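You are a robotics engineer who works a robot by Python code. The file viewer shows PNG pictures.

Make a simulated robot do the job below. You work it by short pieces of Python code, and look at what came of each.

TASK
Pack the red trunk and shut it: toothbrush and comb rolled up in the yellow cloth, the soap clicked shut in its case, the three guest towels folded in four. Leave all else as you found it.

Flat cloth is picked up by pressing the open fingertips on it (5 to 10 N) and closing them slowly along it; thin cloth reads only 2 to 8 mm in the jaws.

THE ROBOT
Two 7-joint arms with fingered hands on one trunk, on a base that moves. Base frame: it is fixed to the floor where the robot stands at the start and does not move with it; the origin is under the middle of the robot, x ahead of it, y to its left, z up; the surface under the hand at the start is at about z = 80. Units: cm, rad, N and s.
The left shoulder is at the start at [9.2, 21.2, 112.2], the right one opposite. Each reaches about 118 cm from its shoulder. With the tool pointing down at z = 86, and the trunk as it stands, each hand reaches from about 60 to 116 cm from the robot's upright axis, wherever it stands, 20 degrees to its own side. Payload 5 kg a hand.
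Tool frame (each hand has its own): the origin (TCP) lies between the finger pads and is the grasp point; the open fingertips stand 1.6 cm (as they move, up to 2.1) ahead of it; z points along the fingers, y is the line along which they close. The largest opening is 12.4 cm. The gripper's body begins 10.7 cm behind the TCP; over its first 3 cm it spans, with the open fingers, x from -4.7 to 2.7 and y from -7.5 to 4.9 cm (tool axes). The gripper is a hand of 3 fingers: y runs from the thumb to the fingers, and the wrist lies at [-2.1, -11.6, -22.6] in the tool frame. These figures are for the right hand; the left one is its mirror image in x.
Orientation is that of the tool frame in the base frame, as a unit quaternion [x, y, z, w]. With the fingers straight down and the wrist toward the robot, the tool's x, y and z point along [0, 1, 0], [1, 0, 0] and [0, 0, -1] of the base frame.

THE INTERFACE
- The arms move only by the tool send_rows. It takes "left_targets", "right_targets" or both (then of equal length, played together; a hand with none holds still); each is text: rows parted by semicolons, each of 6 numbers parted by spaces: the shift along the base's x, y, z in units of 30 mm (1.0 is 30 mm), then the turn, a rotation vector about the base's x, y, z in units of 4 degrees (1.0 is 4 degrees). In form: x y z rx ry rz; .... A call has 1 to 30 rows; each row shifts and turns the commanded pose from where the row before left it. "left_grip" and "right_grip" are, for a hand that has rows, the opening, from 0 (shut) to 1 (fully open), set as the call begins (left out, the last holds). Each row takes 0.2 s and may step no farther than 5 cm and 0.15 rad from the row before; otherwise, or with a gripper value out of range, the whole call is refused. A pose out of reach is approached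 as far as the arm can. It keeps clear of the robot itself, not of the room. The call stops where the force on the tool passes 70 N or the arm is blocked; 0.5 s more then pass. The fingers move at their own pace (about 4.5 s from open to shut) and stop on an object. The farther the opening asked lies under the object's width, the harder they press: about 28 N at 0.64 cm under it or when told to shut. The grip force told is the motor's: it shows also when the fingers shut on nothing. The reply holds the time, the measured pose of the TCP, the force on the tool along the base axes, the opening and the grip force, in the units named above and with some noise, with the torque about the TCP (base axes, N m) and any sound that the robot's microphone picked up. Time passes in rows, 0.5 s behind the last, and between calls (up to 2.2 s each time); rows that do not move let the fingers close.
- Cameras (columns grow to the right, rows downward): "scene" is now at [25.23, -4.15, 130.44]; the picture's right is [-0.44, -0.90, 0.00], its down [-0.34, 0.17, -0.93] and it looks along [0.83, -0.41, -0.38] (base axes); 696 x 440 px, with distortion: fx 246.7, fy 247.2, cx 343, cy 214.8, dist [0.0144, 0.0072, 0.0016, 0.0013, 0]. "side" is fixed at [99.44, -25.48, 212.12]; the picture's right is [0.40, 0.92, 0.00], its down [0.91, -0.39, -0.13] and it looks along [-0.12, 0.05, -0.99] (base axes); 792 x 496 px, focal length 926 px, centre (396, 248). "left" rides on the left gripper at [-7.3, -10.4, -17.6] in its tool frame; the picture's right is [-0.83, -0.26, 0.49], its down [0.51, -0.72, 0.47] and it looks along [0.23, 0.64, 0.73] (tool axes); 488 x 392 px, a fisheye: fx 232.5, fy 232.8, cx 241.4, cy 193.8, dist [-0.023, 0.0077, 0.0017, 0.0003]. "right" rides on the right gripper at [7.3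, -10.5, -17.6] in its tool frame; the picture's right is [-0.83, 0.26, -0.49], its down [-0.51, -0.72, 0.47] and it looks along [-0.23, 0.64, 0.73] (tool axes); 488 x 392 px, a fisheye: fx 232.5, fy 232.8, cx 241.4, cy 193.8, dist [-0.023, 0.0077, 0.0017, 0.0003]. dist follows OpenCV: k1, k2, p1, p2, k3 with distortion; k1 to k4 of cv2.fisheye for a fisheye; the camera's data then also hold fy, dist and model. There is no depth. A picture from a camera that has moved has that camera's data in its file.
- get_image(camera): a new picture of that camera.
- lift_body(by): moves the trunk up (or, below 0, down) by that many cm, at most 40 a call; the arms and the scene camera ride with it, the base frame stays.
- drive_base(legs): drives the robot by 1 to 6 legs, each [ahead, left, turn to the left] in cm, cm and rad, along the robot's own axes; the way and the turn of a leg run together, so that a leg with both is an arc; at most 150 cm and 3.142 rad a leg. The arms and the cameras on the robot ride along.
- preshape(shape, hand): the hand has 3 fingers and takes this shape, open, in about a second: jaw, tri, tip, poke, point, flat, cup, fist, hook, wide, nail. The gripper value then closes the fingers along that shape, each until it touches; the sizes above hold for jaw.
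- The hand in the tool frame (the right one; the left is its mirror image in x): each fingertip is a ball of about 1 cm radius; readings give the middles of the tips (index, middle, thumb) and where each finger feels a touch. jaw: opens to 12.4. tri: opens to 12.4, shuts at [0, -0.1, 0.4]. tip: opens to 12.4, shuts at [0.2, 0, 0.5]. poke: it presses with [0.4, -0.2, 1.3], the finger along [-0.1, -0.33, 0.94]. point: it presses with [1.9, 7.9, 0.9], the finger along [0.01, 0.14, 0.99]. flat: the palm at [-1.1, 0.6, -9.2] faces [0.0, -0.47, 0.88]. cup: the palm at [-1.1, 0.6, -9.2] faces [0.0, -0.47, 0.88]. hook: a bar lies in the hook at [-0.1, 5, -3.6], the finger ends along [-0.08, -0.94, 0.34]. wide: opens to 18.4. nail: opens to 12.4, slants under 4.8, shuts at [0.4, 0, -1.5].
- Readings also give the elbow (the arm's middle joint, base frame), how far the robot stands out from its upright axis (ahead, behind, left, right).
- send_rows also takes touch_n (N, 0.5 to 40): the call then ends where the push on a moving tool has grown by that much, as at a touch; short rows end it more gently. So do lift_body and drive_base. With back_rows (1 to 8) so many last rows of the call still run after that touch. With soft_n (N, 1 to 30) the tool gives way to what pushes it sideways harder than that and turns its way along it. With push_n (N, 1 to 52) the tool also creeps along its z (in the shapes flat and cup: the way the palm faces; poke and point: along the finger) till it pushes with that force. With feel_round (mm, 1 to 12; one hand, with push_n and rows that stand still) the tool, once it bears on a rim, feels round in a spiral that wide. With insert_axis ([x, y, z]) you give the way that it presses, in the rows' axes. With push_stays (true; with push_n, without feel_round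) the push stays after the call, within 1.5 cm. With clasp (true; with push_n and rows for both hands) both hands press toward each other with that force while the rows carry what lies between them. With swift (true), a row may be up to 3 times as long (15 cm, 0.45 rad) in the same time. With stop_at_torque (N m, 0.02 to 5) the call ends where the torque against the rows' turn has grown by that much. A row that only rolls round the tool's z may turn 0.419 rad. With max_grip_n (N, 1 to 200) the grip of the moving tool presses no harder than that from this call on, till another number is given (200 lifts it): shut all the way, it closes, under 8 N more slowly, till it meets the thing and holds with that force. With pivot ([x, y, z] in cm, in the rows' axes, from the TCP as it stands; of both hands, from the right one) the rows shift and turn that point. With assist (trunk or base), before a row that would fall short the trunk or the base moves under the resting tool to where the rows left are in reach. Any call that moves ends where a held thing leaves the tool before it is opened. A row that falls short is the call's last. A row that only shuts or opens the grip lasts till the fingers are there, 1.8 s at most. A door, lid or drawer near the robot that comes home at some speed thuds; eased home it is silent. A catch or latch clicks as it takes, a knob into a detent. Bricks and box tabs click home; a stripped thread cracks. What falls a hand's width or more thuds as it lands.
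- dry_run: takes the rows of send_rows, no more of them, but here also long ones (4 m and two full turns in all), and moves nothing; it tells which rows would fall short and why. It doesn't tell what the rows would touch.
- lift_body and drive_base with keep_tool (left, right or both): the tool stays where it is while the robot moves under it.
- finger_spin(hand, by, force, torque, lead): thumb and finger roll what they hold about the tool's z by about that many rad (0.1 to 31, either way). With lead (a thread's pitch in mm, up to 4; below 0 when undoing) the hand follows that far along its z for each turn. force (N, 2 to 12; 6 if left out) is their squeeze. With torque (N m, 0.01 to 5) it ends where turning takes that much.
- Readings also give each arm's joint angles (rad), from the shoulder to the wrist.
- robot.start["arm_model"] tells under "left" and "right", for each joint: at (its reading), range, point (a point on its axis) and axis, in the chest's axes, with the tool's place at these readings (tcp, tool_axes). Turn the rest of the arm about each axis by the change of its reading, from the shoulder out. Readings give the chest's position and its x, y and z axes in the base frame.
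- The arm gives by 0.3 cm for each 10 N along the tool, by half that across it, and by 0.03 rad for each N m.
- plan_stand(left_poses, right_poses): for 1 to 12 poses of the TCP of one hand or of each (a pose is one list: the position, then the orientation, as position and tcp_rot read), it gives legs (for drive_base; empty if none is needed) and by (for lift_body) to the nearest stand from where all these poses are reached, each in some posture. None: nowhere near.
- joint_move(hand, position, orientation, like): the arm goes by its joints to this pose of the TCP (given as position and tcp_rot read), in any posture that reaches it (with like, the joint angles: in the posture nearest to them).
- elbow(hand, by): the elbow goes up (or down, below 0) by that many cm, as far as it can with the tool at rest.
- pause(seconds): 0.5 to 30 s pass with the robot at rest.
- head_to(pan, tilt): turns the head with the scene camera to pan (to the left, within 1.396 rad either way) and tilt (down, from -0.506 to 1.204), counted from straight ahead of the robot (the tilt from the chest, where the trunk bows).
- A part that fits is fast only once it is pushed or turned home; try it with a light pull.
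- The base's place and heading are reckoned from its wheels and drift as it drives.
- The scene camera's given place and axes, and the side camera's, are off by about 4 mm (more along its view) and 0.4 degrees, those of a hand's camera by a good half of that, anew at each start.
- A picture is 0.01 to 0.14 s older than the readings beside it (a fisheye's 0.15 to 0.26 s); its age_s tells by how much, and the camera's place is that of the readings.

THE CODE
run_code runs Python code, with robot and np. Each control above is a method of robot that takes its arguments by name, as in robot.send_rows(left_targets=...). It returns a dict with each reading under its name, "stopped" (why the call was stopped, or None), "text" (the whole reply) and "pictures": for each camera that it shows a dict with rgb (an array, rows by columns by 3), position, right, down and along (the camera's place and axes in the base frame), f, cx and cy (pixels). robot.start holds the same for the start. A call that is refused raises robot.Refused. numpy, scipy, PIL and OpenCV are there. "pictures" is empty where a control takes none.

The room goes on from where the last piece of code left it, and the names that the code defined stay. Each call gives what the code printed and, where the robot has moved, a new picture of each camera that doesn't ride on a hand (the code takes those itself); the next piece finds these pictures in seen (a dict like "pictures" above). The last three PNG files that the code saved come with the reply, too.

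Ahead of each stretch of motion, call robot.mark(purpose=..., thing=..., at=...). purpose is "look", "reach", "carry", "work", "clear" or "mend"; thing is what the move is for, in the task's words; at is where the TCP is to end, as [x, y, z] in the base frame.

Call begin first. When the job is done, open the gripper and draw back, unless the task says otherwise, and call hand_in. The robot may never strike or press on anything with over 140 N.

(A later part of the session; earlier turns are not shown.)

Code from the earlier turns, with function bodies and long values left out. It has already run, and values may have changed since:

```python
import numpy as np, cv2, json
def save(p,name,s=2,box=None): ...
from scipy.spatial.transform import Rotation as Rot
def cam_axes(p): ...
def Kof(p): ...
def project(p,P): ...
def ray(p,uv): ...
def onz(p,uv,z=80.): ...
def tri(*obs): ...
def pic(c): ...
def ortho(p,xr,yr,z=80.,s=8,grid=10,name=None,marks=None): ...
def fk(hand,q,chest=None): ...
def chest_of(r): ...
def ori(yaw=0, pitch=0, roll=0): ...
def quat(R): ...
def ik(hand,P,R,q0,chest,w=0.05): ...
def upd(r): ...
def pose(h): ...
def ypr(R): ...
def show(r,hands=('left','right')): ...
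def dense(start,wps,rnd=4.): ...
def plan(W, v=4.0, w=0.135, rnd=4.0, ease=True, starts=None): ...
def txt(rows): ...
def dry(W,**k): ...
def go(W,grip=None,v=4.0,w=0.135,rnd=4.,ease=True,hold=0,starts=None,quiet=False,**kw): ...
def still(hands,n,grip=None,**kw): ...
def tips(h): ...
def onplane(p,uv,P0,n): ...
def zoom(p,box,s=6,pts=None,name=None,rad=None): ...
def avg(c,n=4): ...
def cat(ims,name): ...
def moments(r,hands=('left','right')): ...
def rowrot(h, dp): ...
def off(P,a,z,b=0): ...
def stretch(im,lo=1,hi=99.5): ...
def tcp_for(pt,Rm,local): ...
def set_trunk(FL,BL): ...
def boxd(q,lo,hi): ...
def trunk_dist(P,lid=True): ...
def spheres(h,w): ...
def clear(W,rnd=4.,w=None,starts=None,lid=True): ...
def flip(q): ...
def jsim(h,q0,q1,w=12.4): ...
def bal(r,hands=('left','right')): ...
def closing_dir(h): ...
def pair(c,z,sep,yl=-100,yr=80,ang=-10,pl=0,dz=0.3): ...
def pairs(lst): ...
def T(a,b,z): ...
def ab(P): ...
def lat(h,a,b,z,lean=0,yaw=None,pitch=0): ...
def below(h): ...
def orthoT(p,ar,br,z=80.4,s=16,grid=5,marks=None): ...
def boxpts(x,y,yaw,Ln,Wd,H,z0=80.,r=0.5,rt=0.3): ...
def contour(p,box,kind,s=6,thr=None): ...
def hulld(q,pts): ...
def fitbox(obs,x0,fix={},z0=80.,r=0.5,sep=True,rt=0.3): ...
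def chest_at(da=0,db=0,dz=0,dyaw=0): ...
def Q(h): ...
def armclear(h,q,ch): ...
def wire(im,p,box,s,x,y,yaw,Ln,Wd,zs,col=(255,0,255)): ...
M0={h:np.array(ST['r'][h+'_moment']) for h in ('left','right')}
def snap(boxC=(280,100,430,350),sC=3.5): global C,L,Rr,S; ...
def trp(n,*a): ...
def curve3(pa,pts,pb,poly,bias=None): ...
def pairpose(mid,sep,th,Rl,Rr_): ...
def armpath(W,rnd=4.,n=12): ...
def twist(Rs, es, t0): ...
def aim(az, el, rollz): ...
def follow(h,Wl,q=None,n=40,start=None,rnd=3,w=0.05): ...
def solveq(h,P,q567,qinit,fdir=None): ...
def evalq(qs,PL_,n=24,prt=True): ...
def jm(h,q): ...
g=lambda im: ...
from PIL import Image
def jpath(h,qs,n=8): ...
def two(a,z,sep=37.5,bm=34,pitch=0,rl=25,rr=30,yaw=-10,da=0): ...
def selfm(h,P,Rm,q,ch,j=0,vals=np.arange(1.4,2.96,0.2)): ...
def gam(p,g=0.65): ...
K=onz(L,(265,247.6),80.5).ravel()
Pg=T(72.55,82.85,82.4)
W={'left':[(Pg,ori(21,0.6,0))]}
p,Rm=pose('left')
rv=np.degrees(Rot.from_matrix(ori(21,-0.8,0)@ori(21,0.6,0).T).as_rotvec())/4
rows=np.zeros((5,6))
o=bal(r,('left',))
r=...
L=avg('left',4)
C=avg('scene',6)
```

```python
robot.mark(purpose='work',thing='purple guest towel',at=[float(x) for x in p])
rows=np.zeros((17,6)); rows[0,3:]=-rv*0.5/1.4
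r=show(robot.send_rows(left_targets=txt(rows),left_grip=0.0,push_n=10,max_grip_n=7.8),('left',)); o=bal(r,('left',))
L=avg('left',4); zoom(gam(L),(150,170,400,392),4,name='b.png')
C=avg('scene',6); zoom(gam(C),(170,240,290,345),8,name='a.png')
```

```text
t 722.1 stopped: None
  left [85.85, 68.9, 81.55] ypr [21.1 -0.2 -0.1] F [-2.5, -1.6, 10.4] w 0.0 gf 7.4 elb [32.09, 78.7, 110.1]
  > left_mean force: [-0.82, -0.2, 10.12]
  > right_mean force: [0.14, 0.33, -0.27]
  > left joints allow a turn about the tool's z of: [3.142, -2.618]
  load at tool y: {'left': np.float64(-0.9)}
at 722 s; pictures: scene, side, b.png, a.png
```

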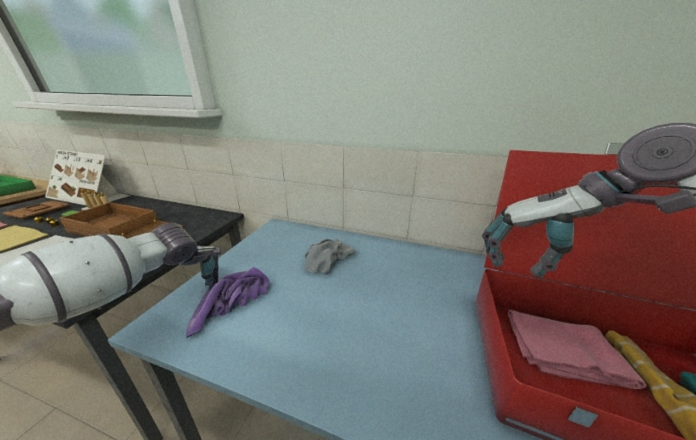

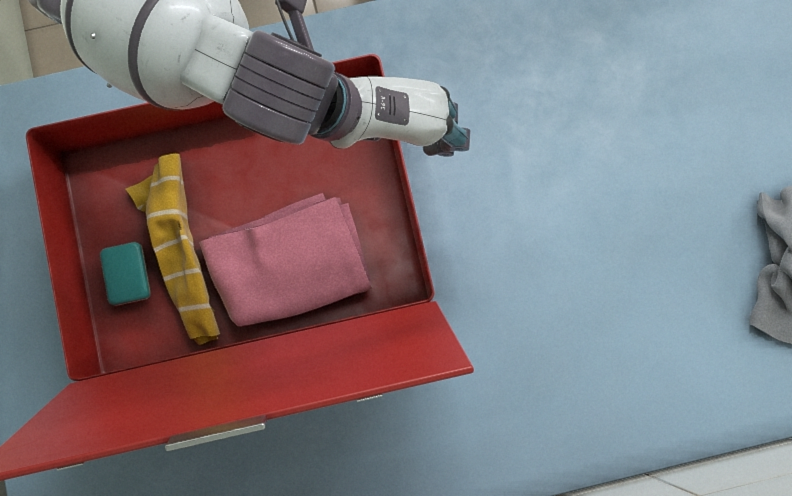

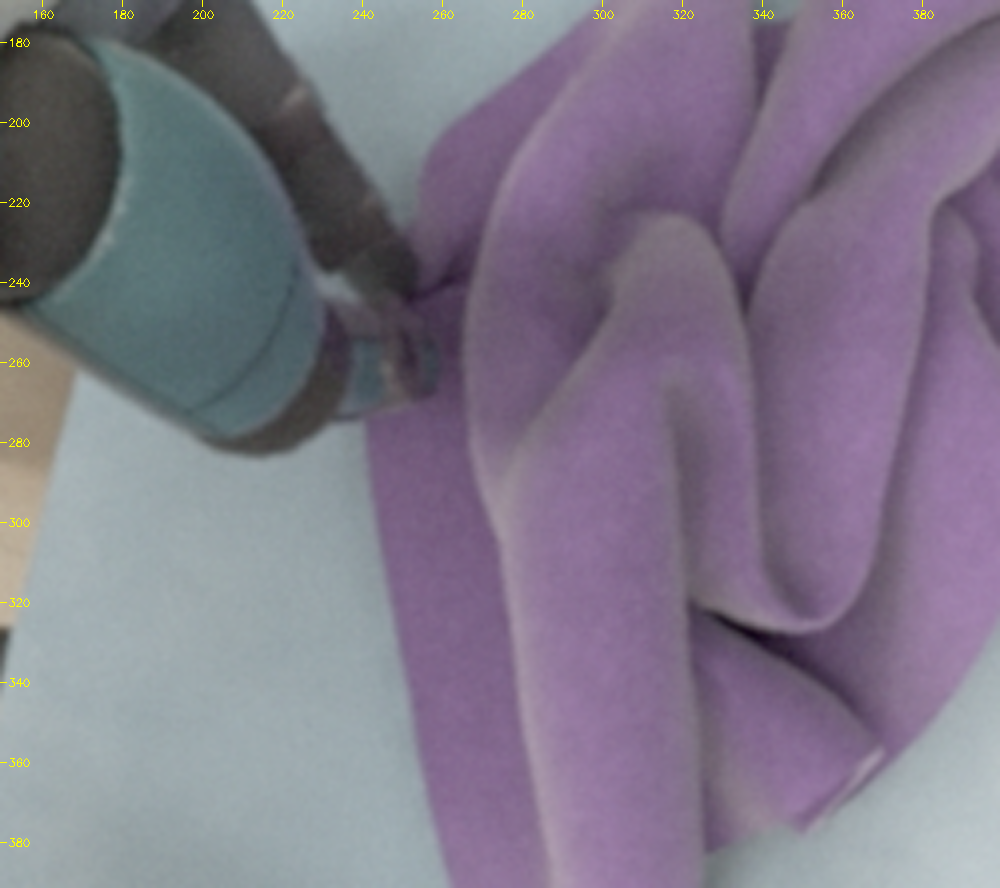

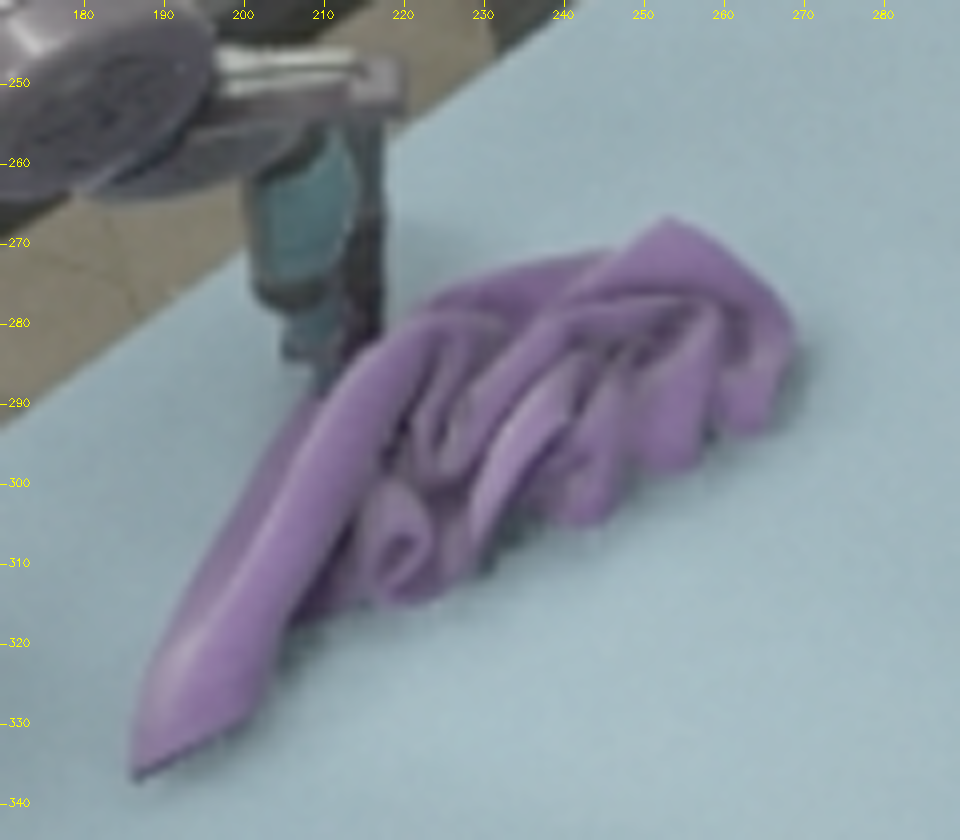

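```python
r=still(('left',),3,grip={'left':0},push_n=8,max_grip_n=20)
robot.mark(purpose='carry',thing='purple guest towel',at=[float(x) for x in T(76,42,140)])
p,Rm=pose('left')
r=go({'left':[(p+T(0,0,8),Rm)]},v=1.6)
L=avg('left',4); zoom(gam(L),(150,170,400,392),4,name='b.png')
C=avg('scene',6); zoom(gam(C),(170,220,290,345),7,name='a.png')
```

```text
t 722.9 stopped: None
  left [85.83, 68.89, 81.57] ypr [20.9 -0.1 -0.2] F [-2.3, -1.3, 7.5] w 0.0 gf 20.2 elb [32.09, 78.7, 110.1]
  > left_mean force: [-2.22, -1.46, 9.16]
  > right_mean force: [0.14, 0.32, -0.3]
  > left joints allow a turn about the tool's z of: [3.142, -2.618]
t 724.7 stopped: None
  left [85.83, 68.94, 89.08] ypr [20.9 -0.1 -0.1] F [-0.4, -0.2, 0.0] w 0.0 gf 19.8 elb [31.79, 79.29, 112.21]
  > left joints allow a turn about the tool's z of: [3.142, -2.618]
at 726 s; pictures: scene, side, b.png, a.png
```

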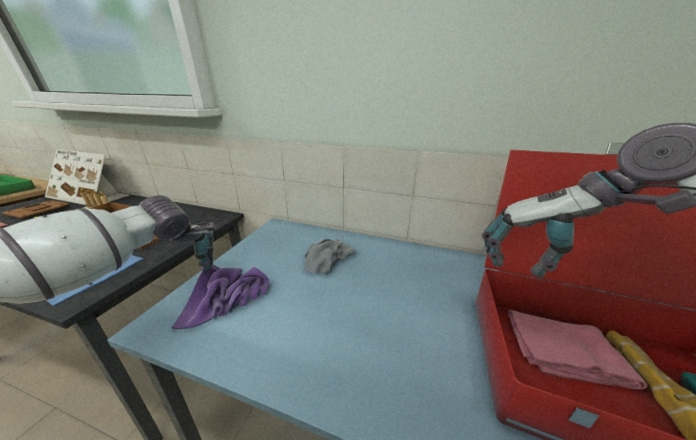

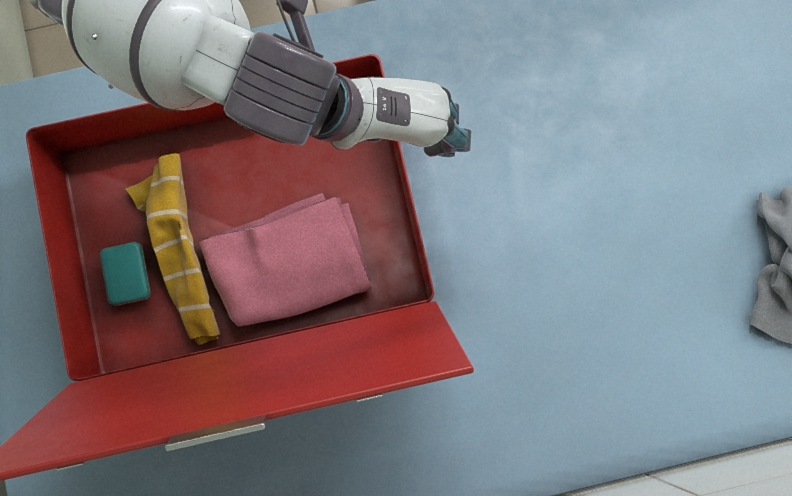

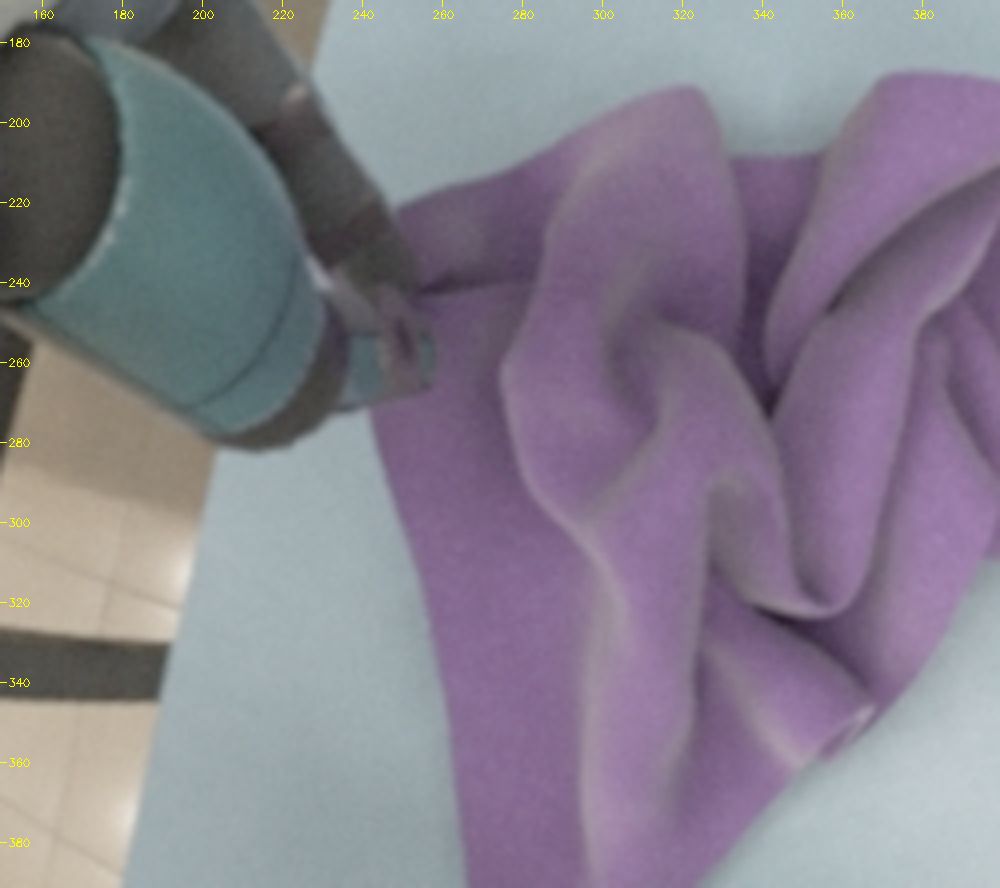

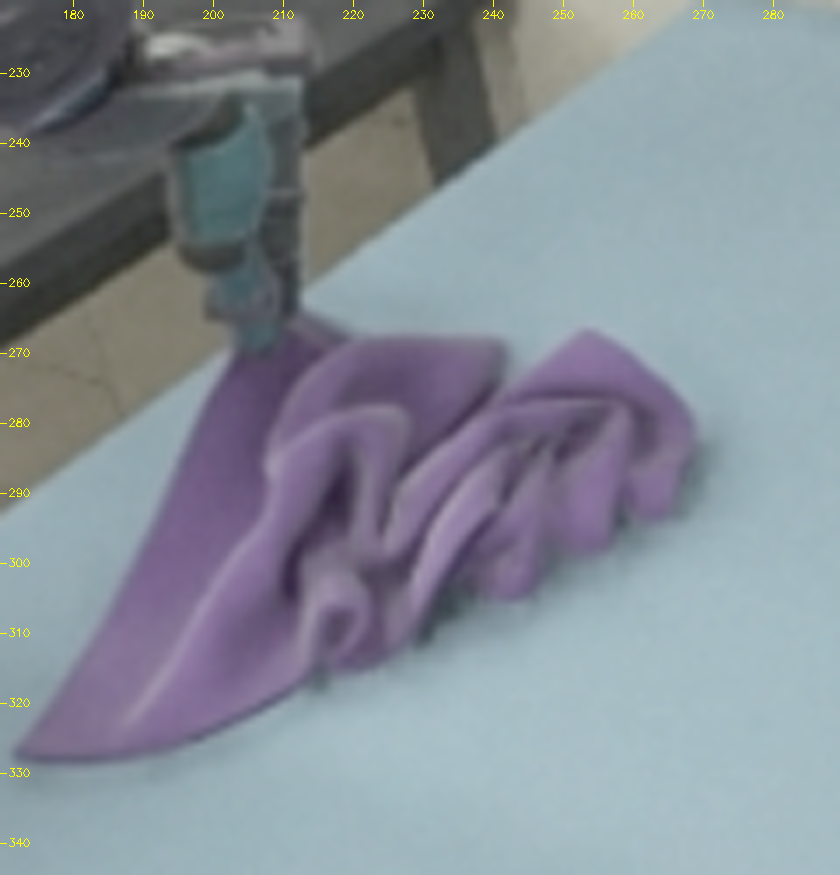

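```python
W={'left':[(T(72,78,108),ori(15,0,0)),(T(72,62,130),ori(0,0,0)),(T(73,44,139),ori(-10,0,0))]}
d=dry(W,v=3.2); print(follow('left',W['left'],n=4).round(1))
if 'every row' in d['text']:
    r=go(W,v=3.2)
    robot.mark(purpose='reach',thing='purple guest towel',at=[float(x) for x in T(73,40,101)])
    show(robot.preshape(shape='tip',hand='right'),('right',))
    show(robot.pause(seconds=3),('left',))
    C=avg('scene',4); L=avg('left',3); Rr=avg('right',3); S=pic('side')
    zoom(gam(C),(270,70,400,290),4.5,name='a.png')
    cat([cv2.resize(gam(L)['rgb'],None,fx=1.8,fy=1.8),cv2.resize(gam(Rr)['rgb'],None,fx=1.8,fy=1.8)],'b.png')
```

```text
23 rows: every row is in reach
left fingertips at the last pose, as now bent (base frame): [[80.1, 30.2, 138.6], [79.5, 32.0, 146.2], [78.1, 30.9, 138.7]]
[[  0.    1.2   1.3  -0.8   1.6   0.9  -1.1   0.8   0.   31.8  79.3 112.2]
 [  1.    1.5   1.3  -0.7   1.7   1.1  -1.4   0.7   0.   34.2  78.8 115.2]
 [  2.    2.    1.   -0.7   1.7   1.2  -1.9   0.6   0.   46.9  70.8 120.5]
 [  3.    2.2   0.7  -0.8   1.7   1.2  -2.    0.7   0.   55.2  59.9 127.5]]
t 733.3 stopped: None
  left [79.57, 30.65, 139.1] ypr [-10.   -0.2   0.1] F [-1.2, -0.2, -0.1] w 0.0 gf 19.9 elb [51.3, 63.71, 133.02]
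  > left joints allow a turn about the tool's z of: [1.92, -1.222]
t 734.2 stopped: None
  right [74.82, -13.18, 108.02] ypr [65.2 -0.2  0.4] F [0.0, 0.4, -0.3] w 11.86 gf 0.1 elb [36.49, -45.31, 114.2]
t 737.3 stopped: None
  left [79.56, 30.64, 139.09] ypr [-10.   -0.1   0.1] F [-0.9, 0.1, -0.1] w 0.0 gf 19.9 elb [51.29, 63.71, 132.9]
  > left_mean force: [-0.94, 0.01, -0.17]
  > right_mean force: [-0.08, 0.42, -0.27]
at 738 s; pictures: scene, side, a.png, b.png
```

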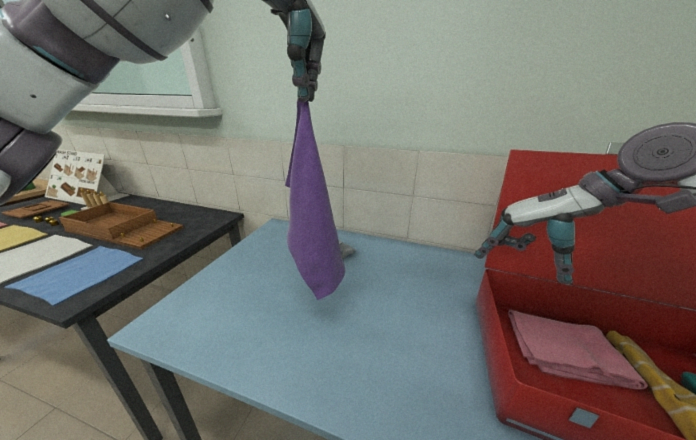

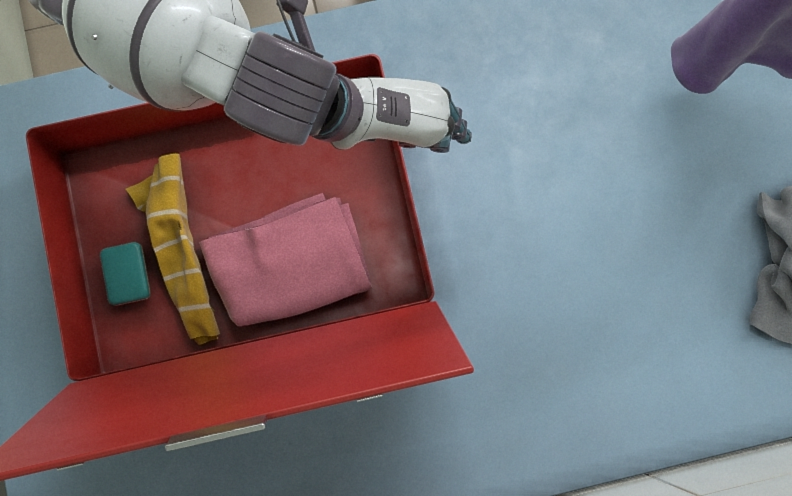

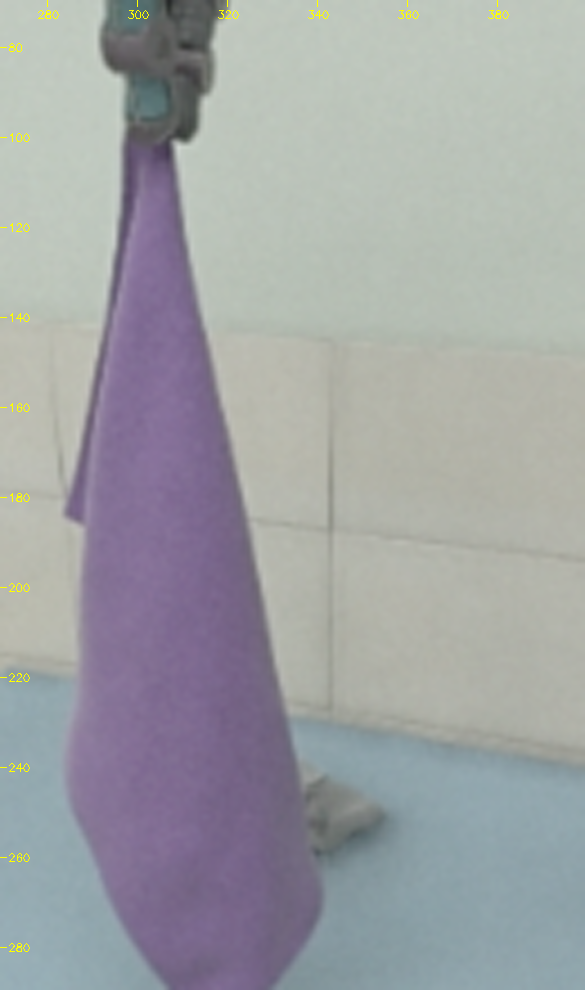

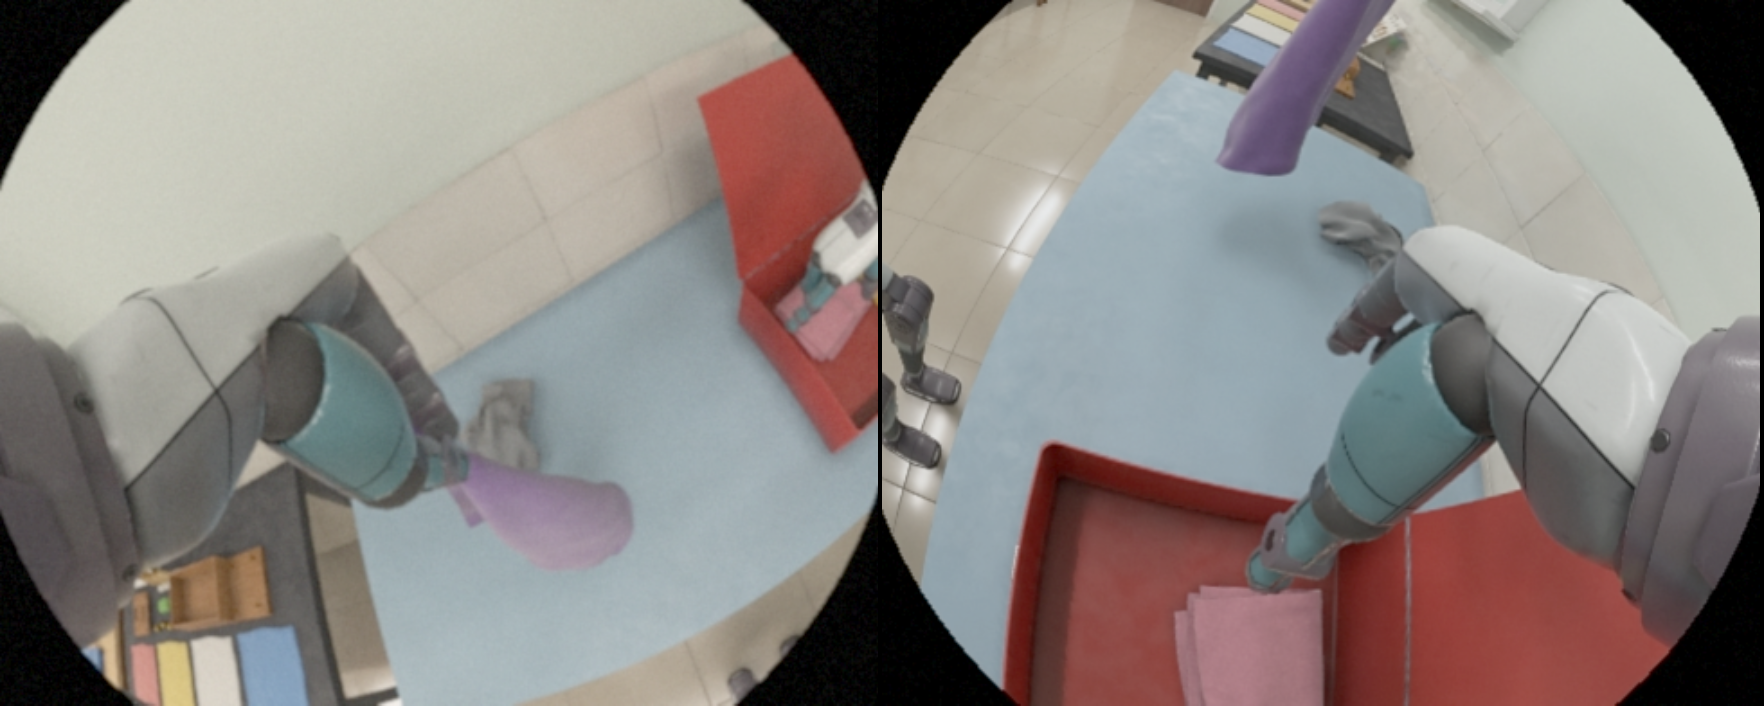

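```python
trp('D',(C,(284,184)),(L,(473/1.8,526/1.8)))
trp('C',(C,(319,299)),(Rr,((1216-882)/1.8,162/1.8)))
S=avg('side',4); zoom(gam(S),(650,0,792,110),7,name='a.png')
def scan(h,P,yaws,ch,pitch=0,roll=0,q=None):
    q=Q(h) if q is None else q; out=[]
    for y in yaws:
        q,e=ik(h,P,ori(y,pitch,roll),q,ch); out.append((y,round(e,1),q.round(1).tolist(),fk(h,q,ch)[2][3].round(0).tolist()))
    return out
for dz in (0,15):
  for P in (T(73,44,139),T(66,40,134)):
    print(dz,ab(P),P[2])
    for o in scan('left',P,range(-10,-231,-20),chest_at(dz=dz))[3::2]: print('   ',o)
```

```text
D [73.  51.1] 119.9 [0.35 0.35]
C [66.6 40.6] 93.3 [0.06 0.06]
0 [73. 44.] 139.0
    (-70, np.float64(0.0), [2.3, 0.8, -0.9, 1.4, 1.8, -1.8, -0.3], [54.0, 61.0, 129.0])
    (-110, np.float64(0.0), [2.4, 0.7, -1.1, 1.1, 2.2, -2.0, -0.9], [56.0, 57.0, 133.0])
    (-150, np.float64(2.9), [2.9, 0.5, -2.3, 1.0, 2.8, -2.0, -2.0], [48.0, 52.0, 150.0])
    (-190, np.float64(9.2), [2.9, 0.5, -2.3, 1.2, 2.6, -2.0, -2.6], [48.0, 49.0, 152.0])
    (-230, np.float64(13.1), [2.9, 0.5, -2.1, 1.4, 2.2, -2.0, -3.0], [47.0, 52.0, 152.0])
0 [66. 40.] 134.0
    (-70, np.float64(0.0), [2.2, 0.9, -0.9, 1.7, 1.9, -1.7, -0.1], [52.0, 66.0, 126.0])
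    (-110, np.float64(0.0), [2.1, 0.7, -0.8, 1.5, 2.1, -1.9, -0.7], [56.0, 60.0, 125.0])
    (-150, np.float64(0.0), [2.7, 0.7, -1.7, 1.3, 2.6, -2.0, -1.6], [51.0, 59.0, 141.0])
    (-190, np.float64(5.1), [2.9, 0.5, -2.2, 1.4, 2.7, -2.0, -2.4], [47.0, 53.0, 151.0])
    (-230, np.float64(8.8), [2.9, 0.5, -2.1, 1.6, 2.3, -2.0, -3.0], [47.0, 53.0, 152.0])
15 [73. 44.] 139.0
    (-70, np.float64(0.0), [2.0, 0.9, -0.9, 1.6, 1.8, -1.6, -0.3], [51.0, 67.0, 136.0])
    (-110, np.float64(0.0), [2.1, 0.8, -0.9, 1.4, 2.0, -1.9, -0.9], [55.0, 61.0, 137.0])
    (-150, np.float64(0.0), [2.5, 0.7, -1.7, 1.2, 2.5, -2.0, -1.8], [54.0, 58.0, 151.0])
    (-190, np.float64(1.0), [2.9, 0.4, -2.5, 1.2, 2.7, -2.0, -2.8], [50.0, 46.0, 166.0])
    (-230, np.float64(7.0), [2.8, 0.5, -2.2, 1.5, 2.2, -2.0, -3.0], [50.0, 52.0, 163.0])
15 [66. 40.] 134.0
    (-70, np.float64(0.0), [2.0, 1.0, -1.0, 1.9, 1.8, -1.4, -0.2], [47.0, 71.0, 135.0])
    (-110, np.float64(0.0), [2.0, 0.9, -0.9, 1.7, 2.1, -1.7, -0.8], [52.0, 66.0, 134.0])
    (-150, np.float64(0.0), [2.1, 0.8, -1.2, 1.5, 2.3, -2.0, -1.4], [55.0, 61.0, 139.0])
    (-190, np.float64(0.0), [2.7, 0.6, -2.1, 1.5, 2.5, -2.0, -2.4], [52.0, 55.0, 158.0])
    (-230, np.float64(1.6), [2.8, 0.5, -2.2, 1.7, 2.3, -2.0, -3.0], [50.0, 52.0, 163.0])
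at 741 s; pictures: a.png
```

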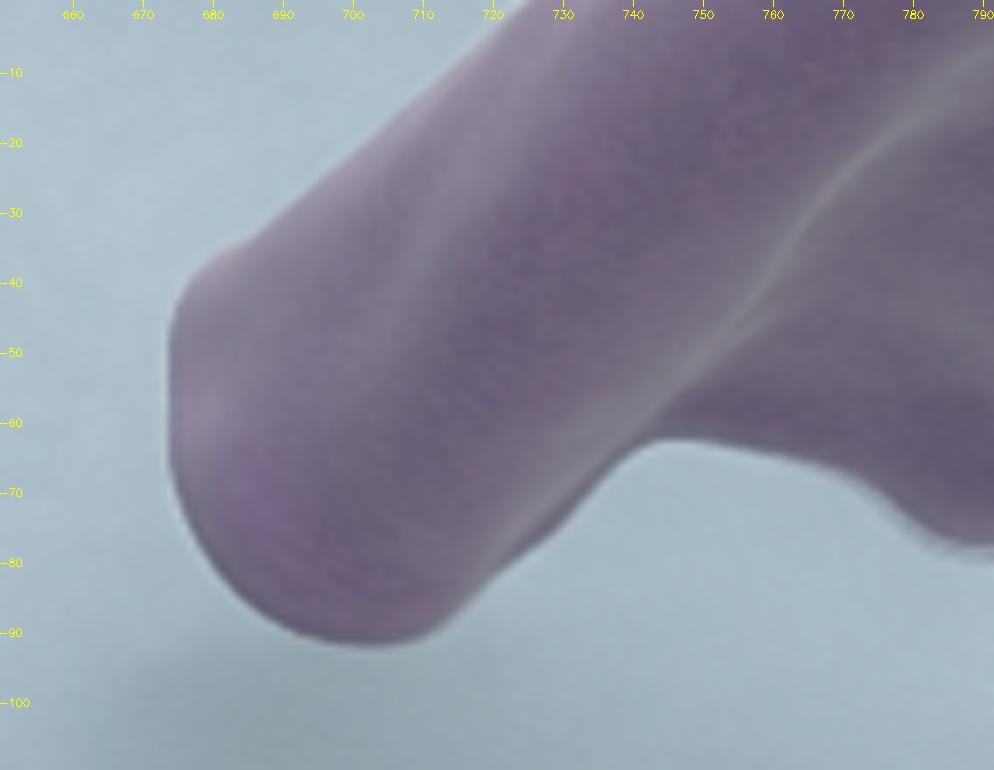

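```python
robot.mark(purpose='reach',thing='purple guest towel',at=[float(x) for x in T(67,36,101)])
show(robot.lift_body(by=14,keep_tool='both'))
CH=chest_at(); print(CH[0])
W={'left':[(T(70,43,138),ori(-70,0,0)),(T(67,42,137),ori(-140,0,0))],'right':[(T(70,12,108),ori(35,0,45)),(T(66,23,103),ori(5,0,85))]}
d=dry(W,w=0.11); print(armpath(W),clear(W,w=4.5))
```

```text
t 743.6 stopped: None
  left [79.61, 30.64, 138.91] ypr [-10.   -0.3   0.1] F [-0.4, 0.3, -0.4] w 0.0 gf 20.4 elb [45.0, 67.2, 142.8]
  right [74.85, -13.15, 107.88] ypr [65.  -0.2  0.5] F [0.1, 0.5, -0.1] w 12.01 gf 0.0 elb [31.99, -42.9, 125.51]
[  4.32  15.38 136.28]
23 rows: every row is in reach
left fingertips at the last pose, as now bent (base frame): [[72.6, 29.7, 136.7], [74.3, 28.9, 144.3], [74.4, 30.8, 136.7]]
right fingertips at the last pose, as now bent (base frame): [[75.7, 12.2, 103.2], [69.0, 5.5, 102.4], [61.6, 10.7, 103.1]]
{'left': (51.7, np.float64(1.8), 0.0, [51.0, 59.0, 142.0], [1.9, 0.7, -1.3, 1.3, 2.3, -2.0, -1.4]), 'right': (3.2, np.float64(2.0), 0.0, [23.0, -37.0, 105.0], [0.8, 0.7, -1.0, 1.7, 2.3, -0.4, 0.1])} {'left': (42.6, 13, 2.0), 'right': (4.4, 13, 2.0)}
at 744 s; pictures: scene, side
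```

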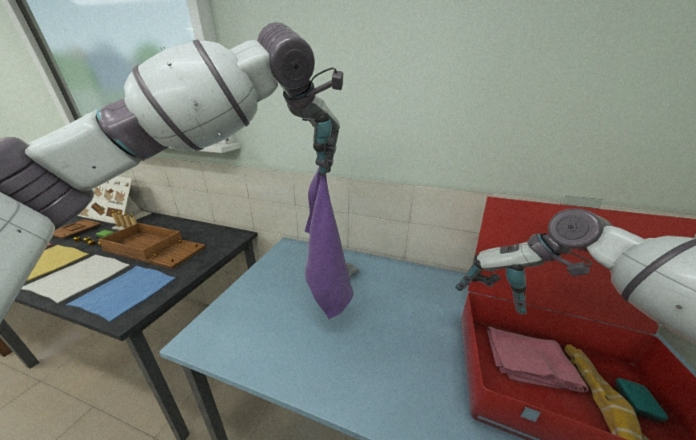

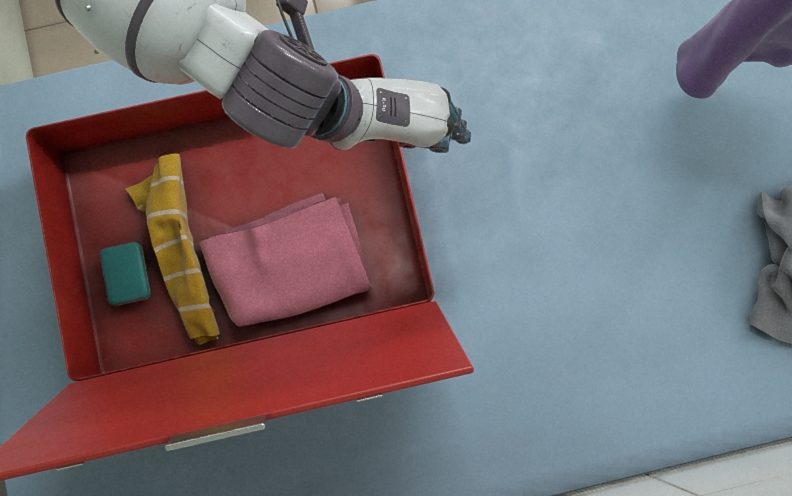

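```python
W={'left':[(T(70,44,138),ori(-70,0,0)),(T(67,44,137.5),ori(-140,0,0))],'right':[(T(70,13,109),ori(35,0,42)),(T(65,25,104),ori(5,0,80))]}
print(armpath(W))
r=go(W,w=0.11,grip={'right':4.5})
show(robot.pause(seconds=3),('left',))
def look(boxC,sC=4.5,n=3):
    global C,L,Rr,S
    C=avg('scene',n); L=avg('left',n); Rr=avg('right',n); S=avg('side',2)
    zoom(gam(C),boxC,sC,name='a.png')
    cat([cv2.resize(gam(L)['rgb'],None,fx=1.8,fy=1.8),cv2.resize(gam(Rr)['rgb'],None,fx=1.8,fy=1.8)],'b.png')
look((270,160,430,350),5.5)
```

```text
{'left': (52.0, np.float64(1.8), 0.0, [50.0, 60.0, 144.0], [2.0, 0.7, -1.3, 1.3, 2.3, -2.0, -1.5]), 'right': (6.2, np.float64(2.0), 0.0, [25.0, -39.0, 109.0], [0.9, 0.7, -1.1, 1.8, 2.1, -0.3, 0.4])}
t 751.1 stopped: None
  left [73.55, 31.72, 137.73] ypr [-140.1    0.3    0.2] F [-0.9, 0.4, 0.5] w 0.0 gf 19.7 elb [50.08, 60.21, 142.29]
  right [68.34, 13.28, 104.16] ypr [ 5.  -0.2 79.5] F [1.0, -1.3, 0.5] w 4.41 gf 0.2 elb [25.18, -38.99, 109.01]
  > left joints allow a turn about the tool's z of: [1.047, -4.712]
  > right joints allow a turn about the tool's z of: [3.142, -3.142]
t 754.2 stopped: None
  left [73.54, 31.71, 137.7] ypr [-139.9    0.3    0.2] F [-0.7, 0.3, 0.4] w 0.0 gf 2.7 elb [50.08, 60.21, 142.29]
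  > left_mean force: [-0.84, 0.28, 0.37]
  > right_mean force: [1.03, -1.42, 0.52]
at 754 s; pictures: scene, side, a.png, b.png
```

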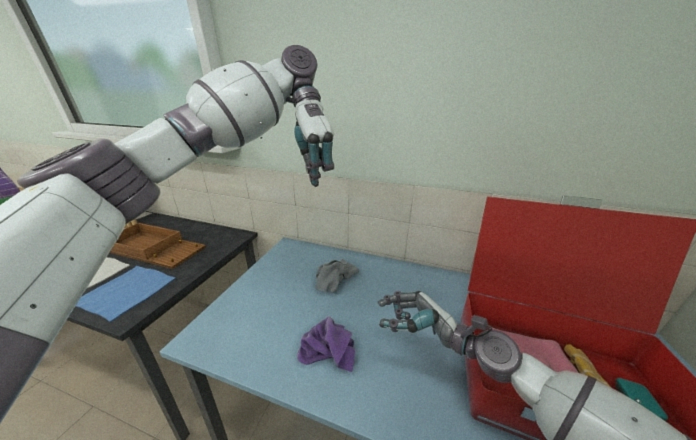

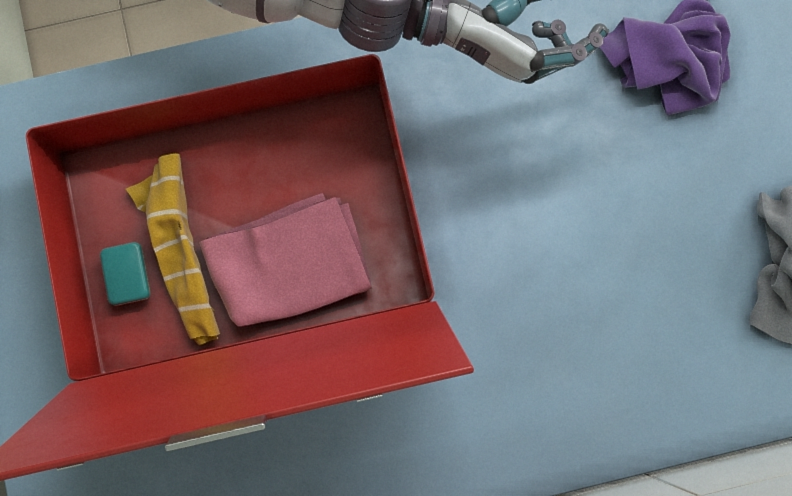

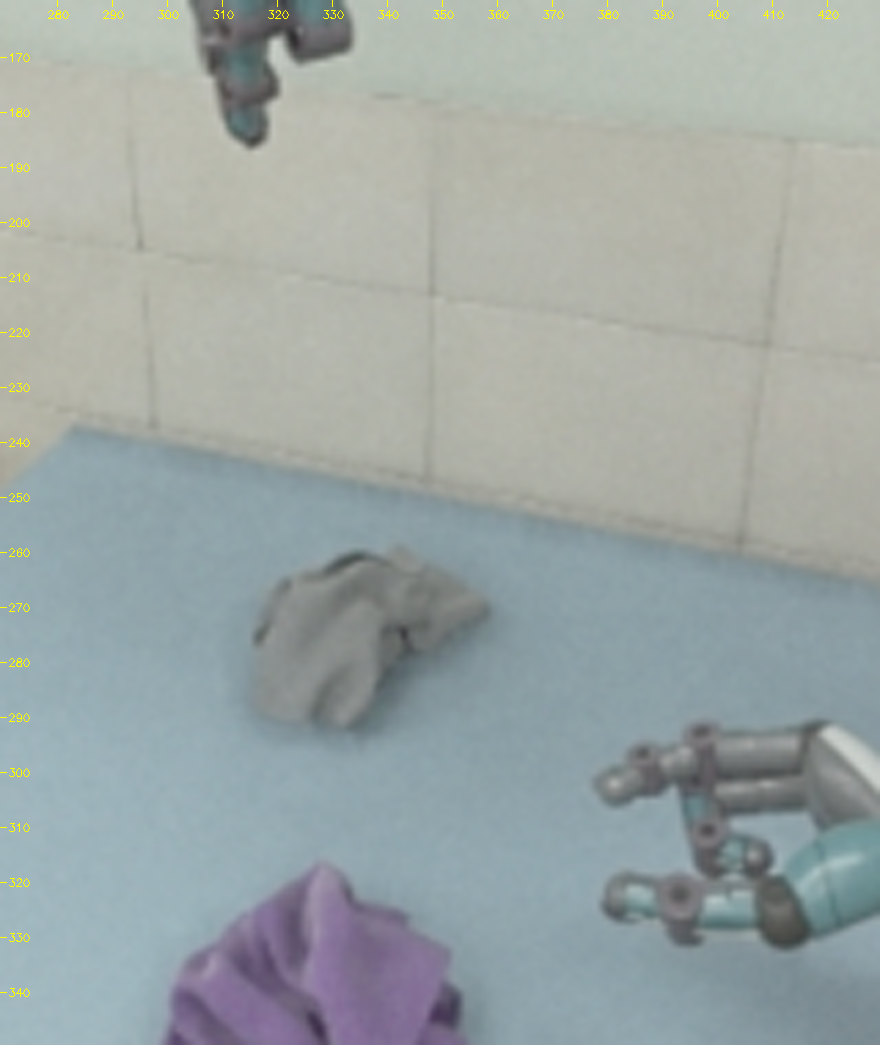

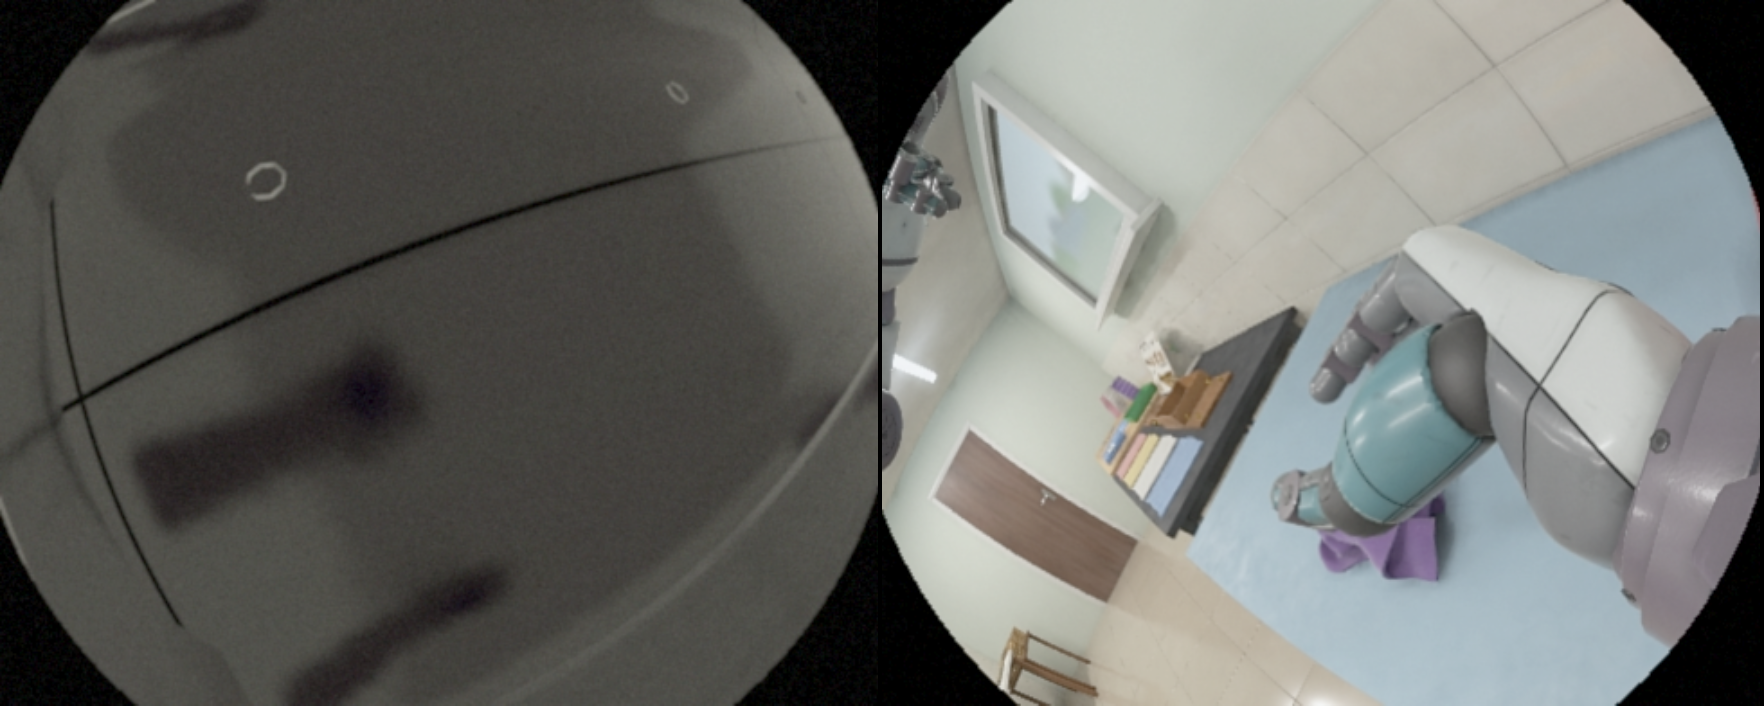

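```python
C=avg('scene',10); S=avg('side',10); Rr=avg('right',6)
zoom(gam(C),(285,305,370,385),11,name='a.png')
zoom(gam(S),(590,0,745,125),8,name='b.png')
zoom(gam(Rr),(230,260,330,335),10,name='c.png')
```

```text
at 754 s; pictures: a.png, b.png, c.png
```

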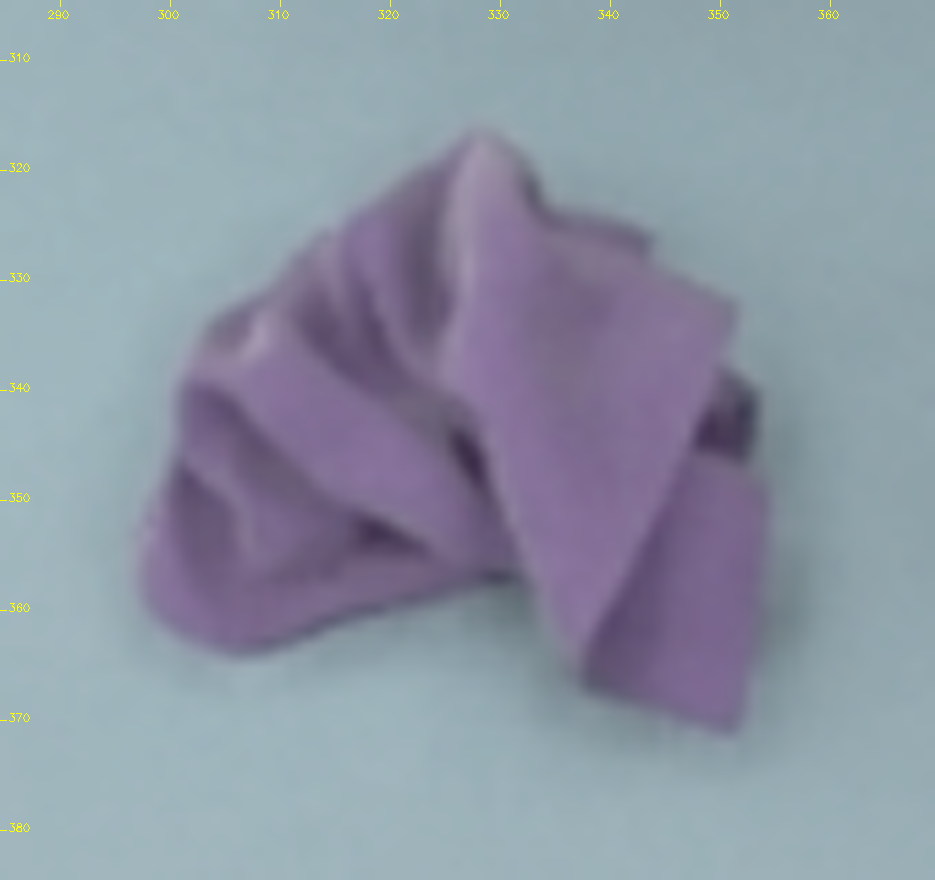

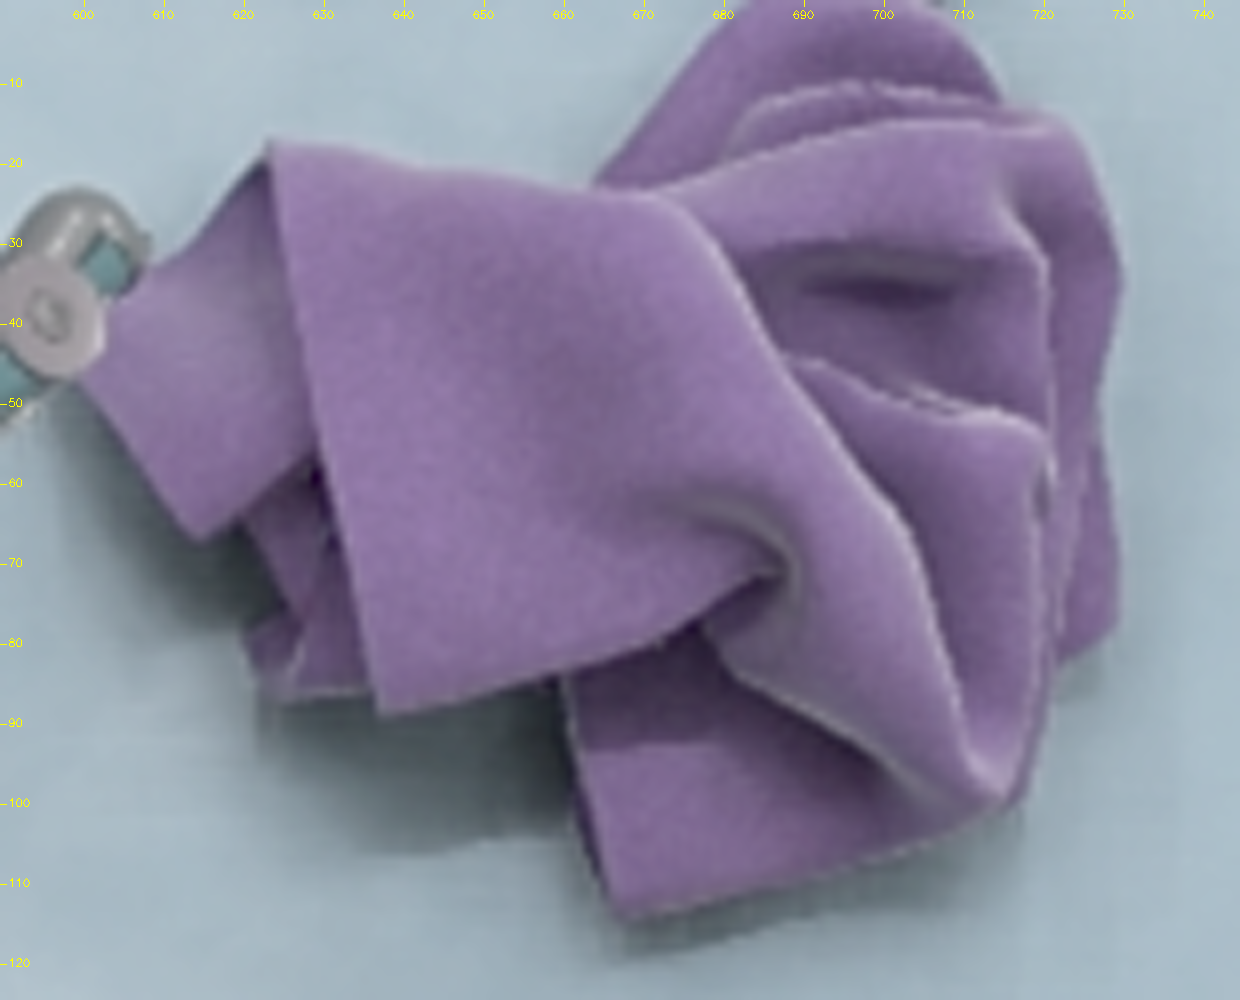

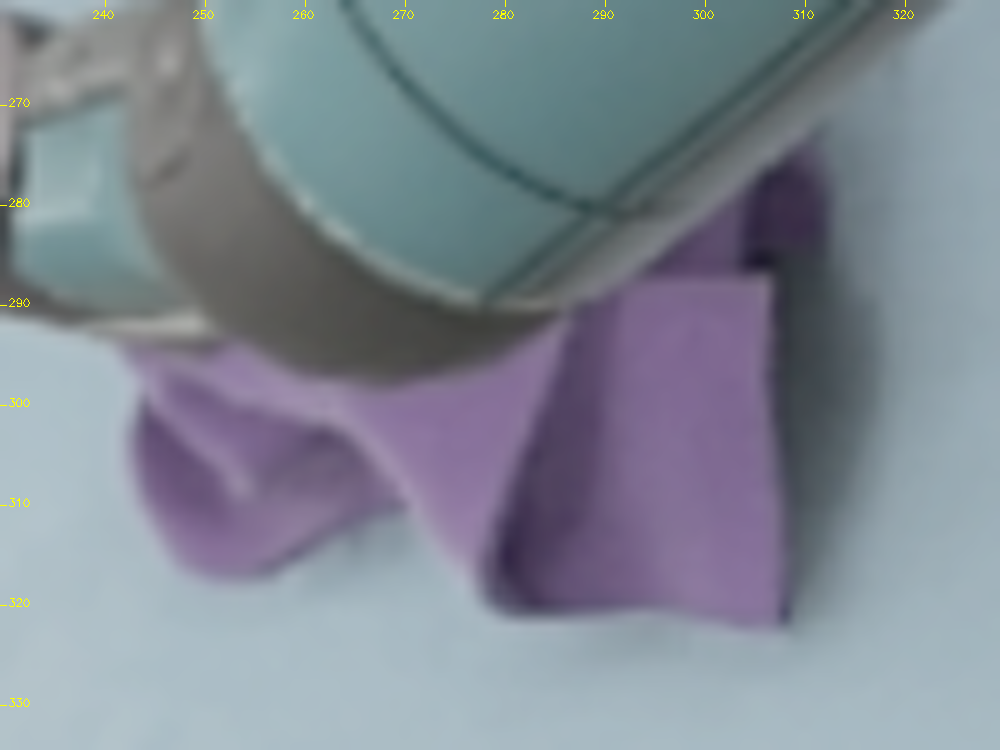

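```python
P1=trp('top corner',(C,(351.8,331.8)),(S,(637.2,88.8)))
P2=trp('bend',(C,(337.7,365.5)),(S,(623,17.5)),(Rr,(279,319)))
P3=trp('v3',(C,(351.5,371)),(Rr,(308.5,322)))
P4=trp('v4',(C,(354,348)),(S,(614.5,67)),(Rr,(306.7,287.3)))
P5=trp('v5',(C,(344,326.5)),(S,(667,114)))
P6=trp('peak',(C,(328.5,317)),(S,(713,100)))
P7=trp('v7',(C,(353,341)),(S,(623,86)))
Image.fromarray(orthoT(gam(S),(55,82),(25,56),z=83.5,s=32)).save('a.png')
```

```text
top corner [71.8 35.4] 83.7 [0.41 0.41]
bend [60.4 36.5] 83.0 [0.36 0.61 0.64]
v3 [61.5 32.6] 80.5 [0.14 0.14]
v4 [67.4 33.5] 82.8 [0.23 0.61 0.54]
v5 [75.7 39.6] 80.3 [0.29 0.29]
peak [75.7 45.7] 82.8 [0.24 0.24]
v7 [70.4 34.4] 81.3 [0.52 0.52]
at 754 s; pictures: a.png
```

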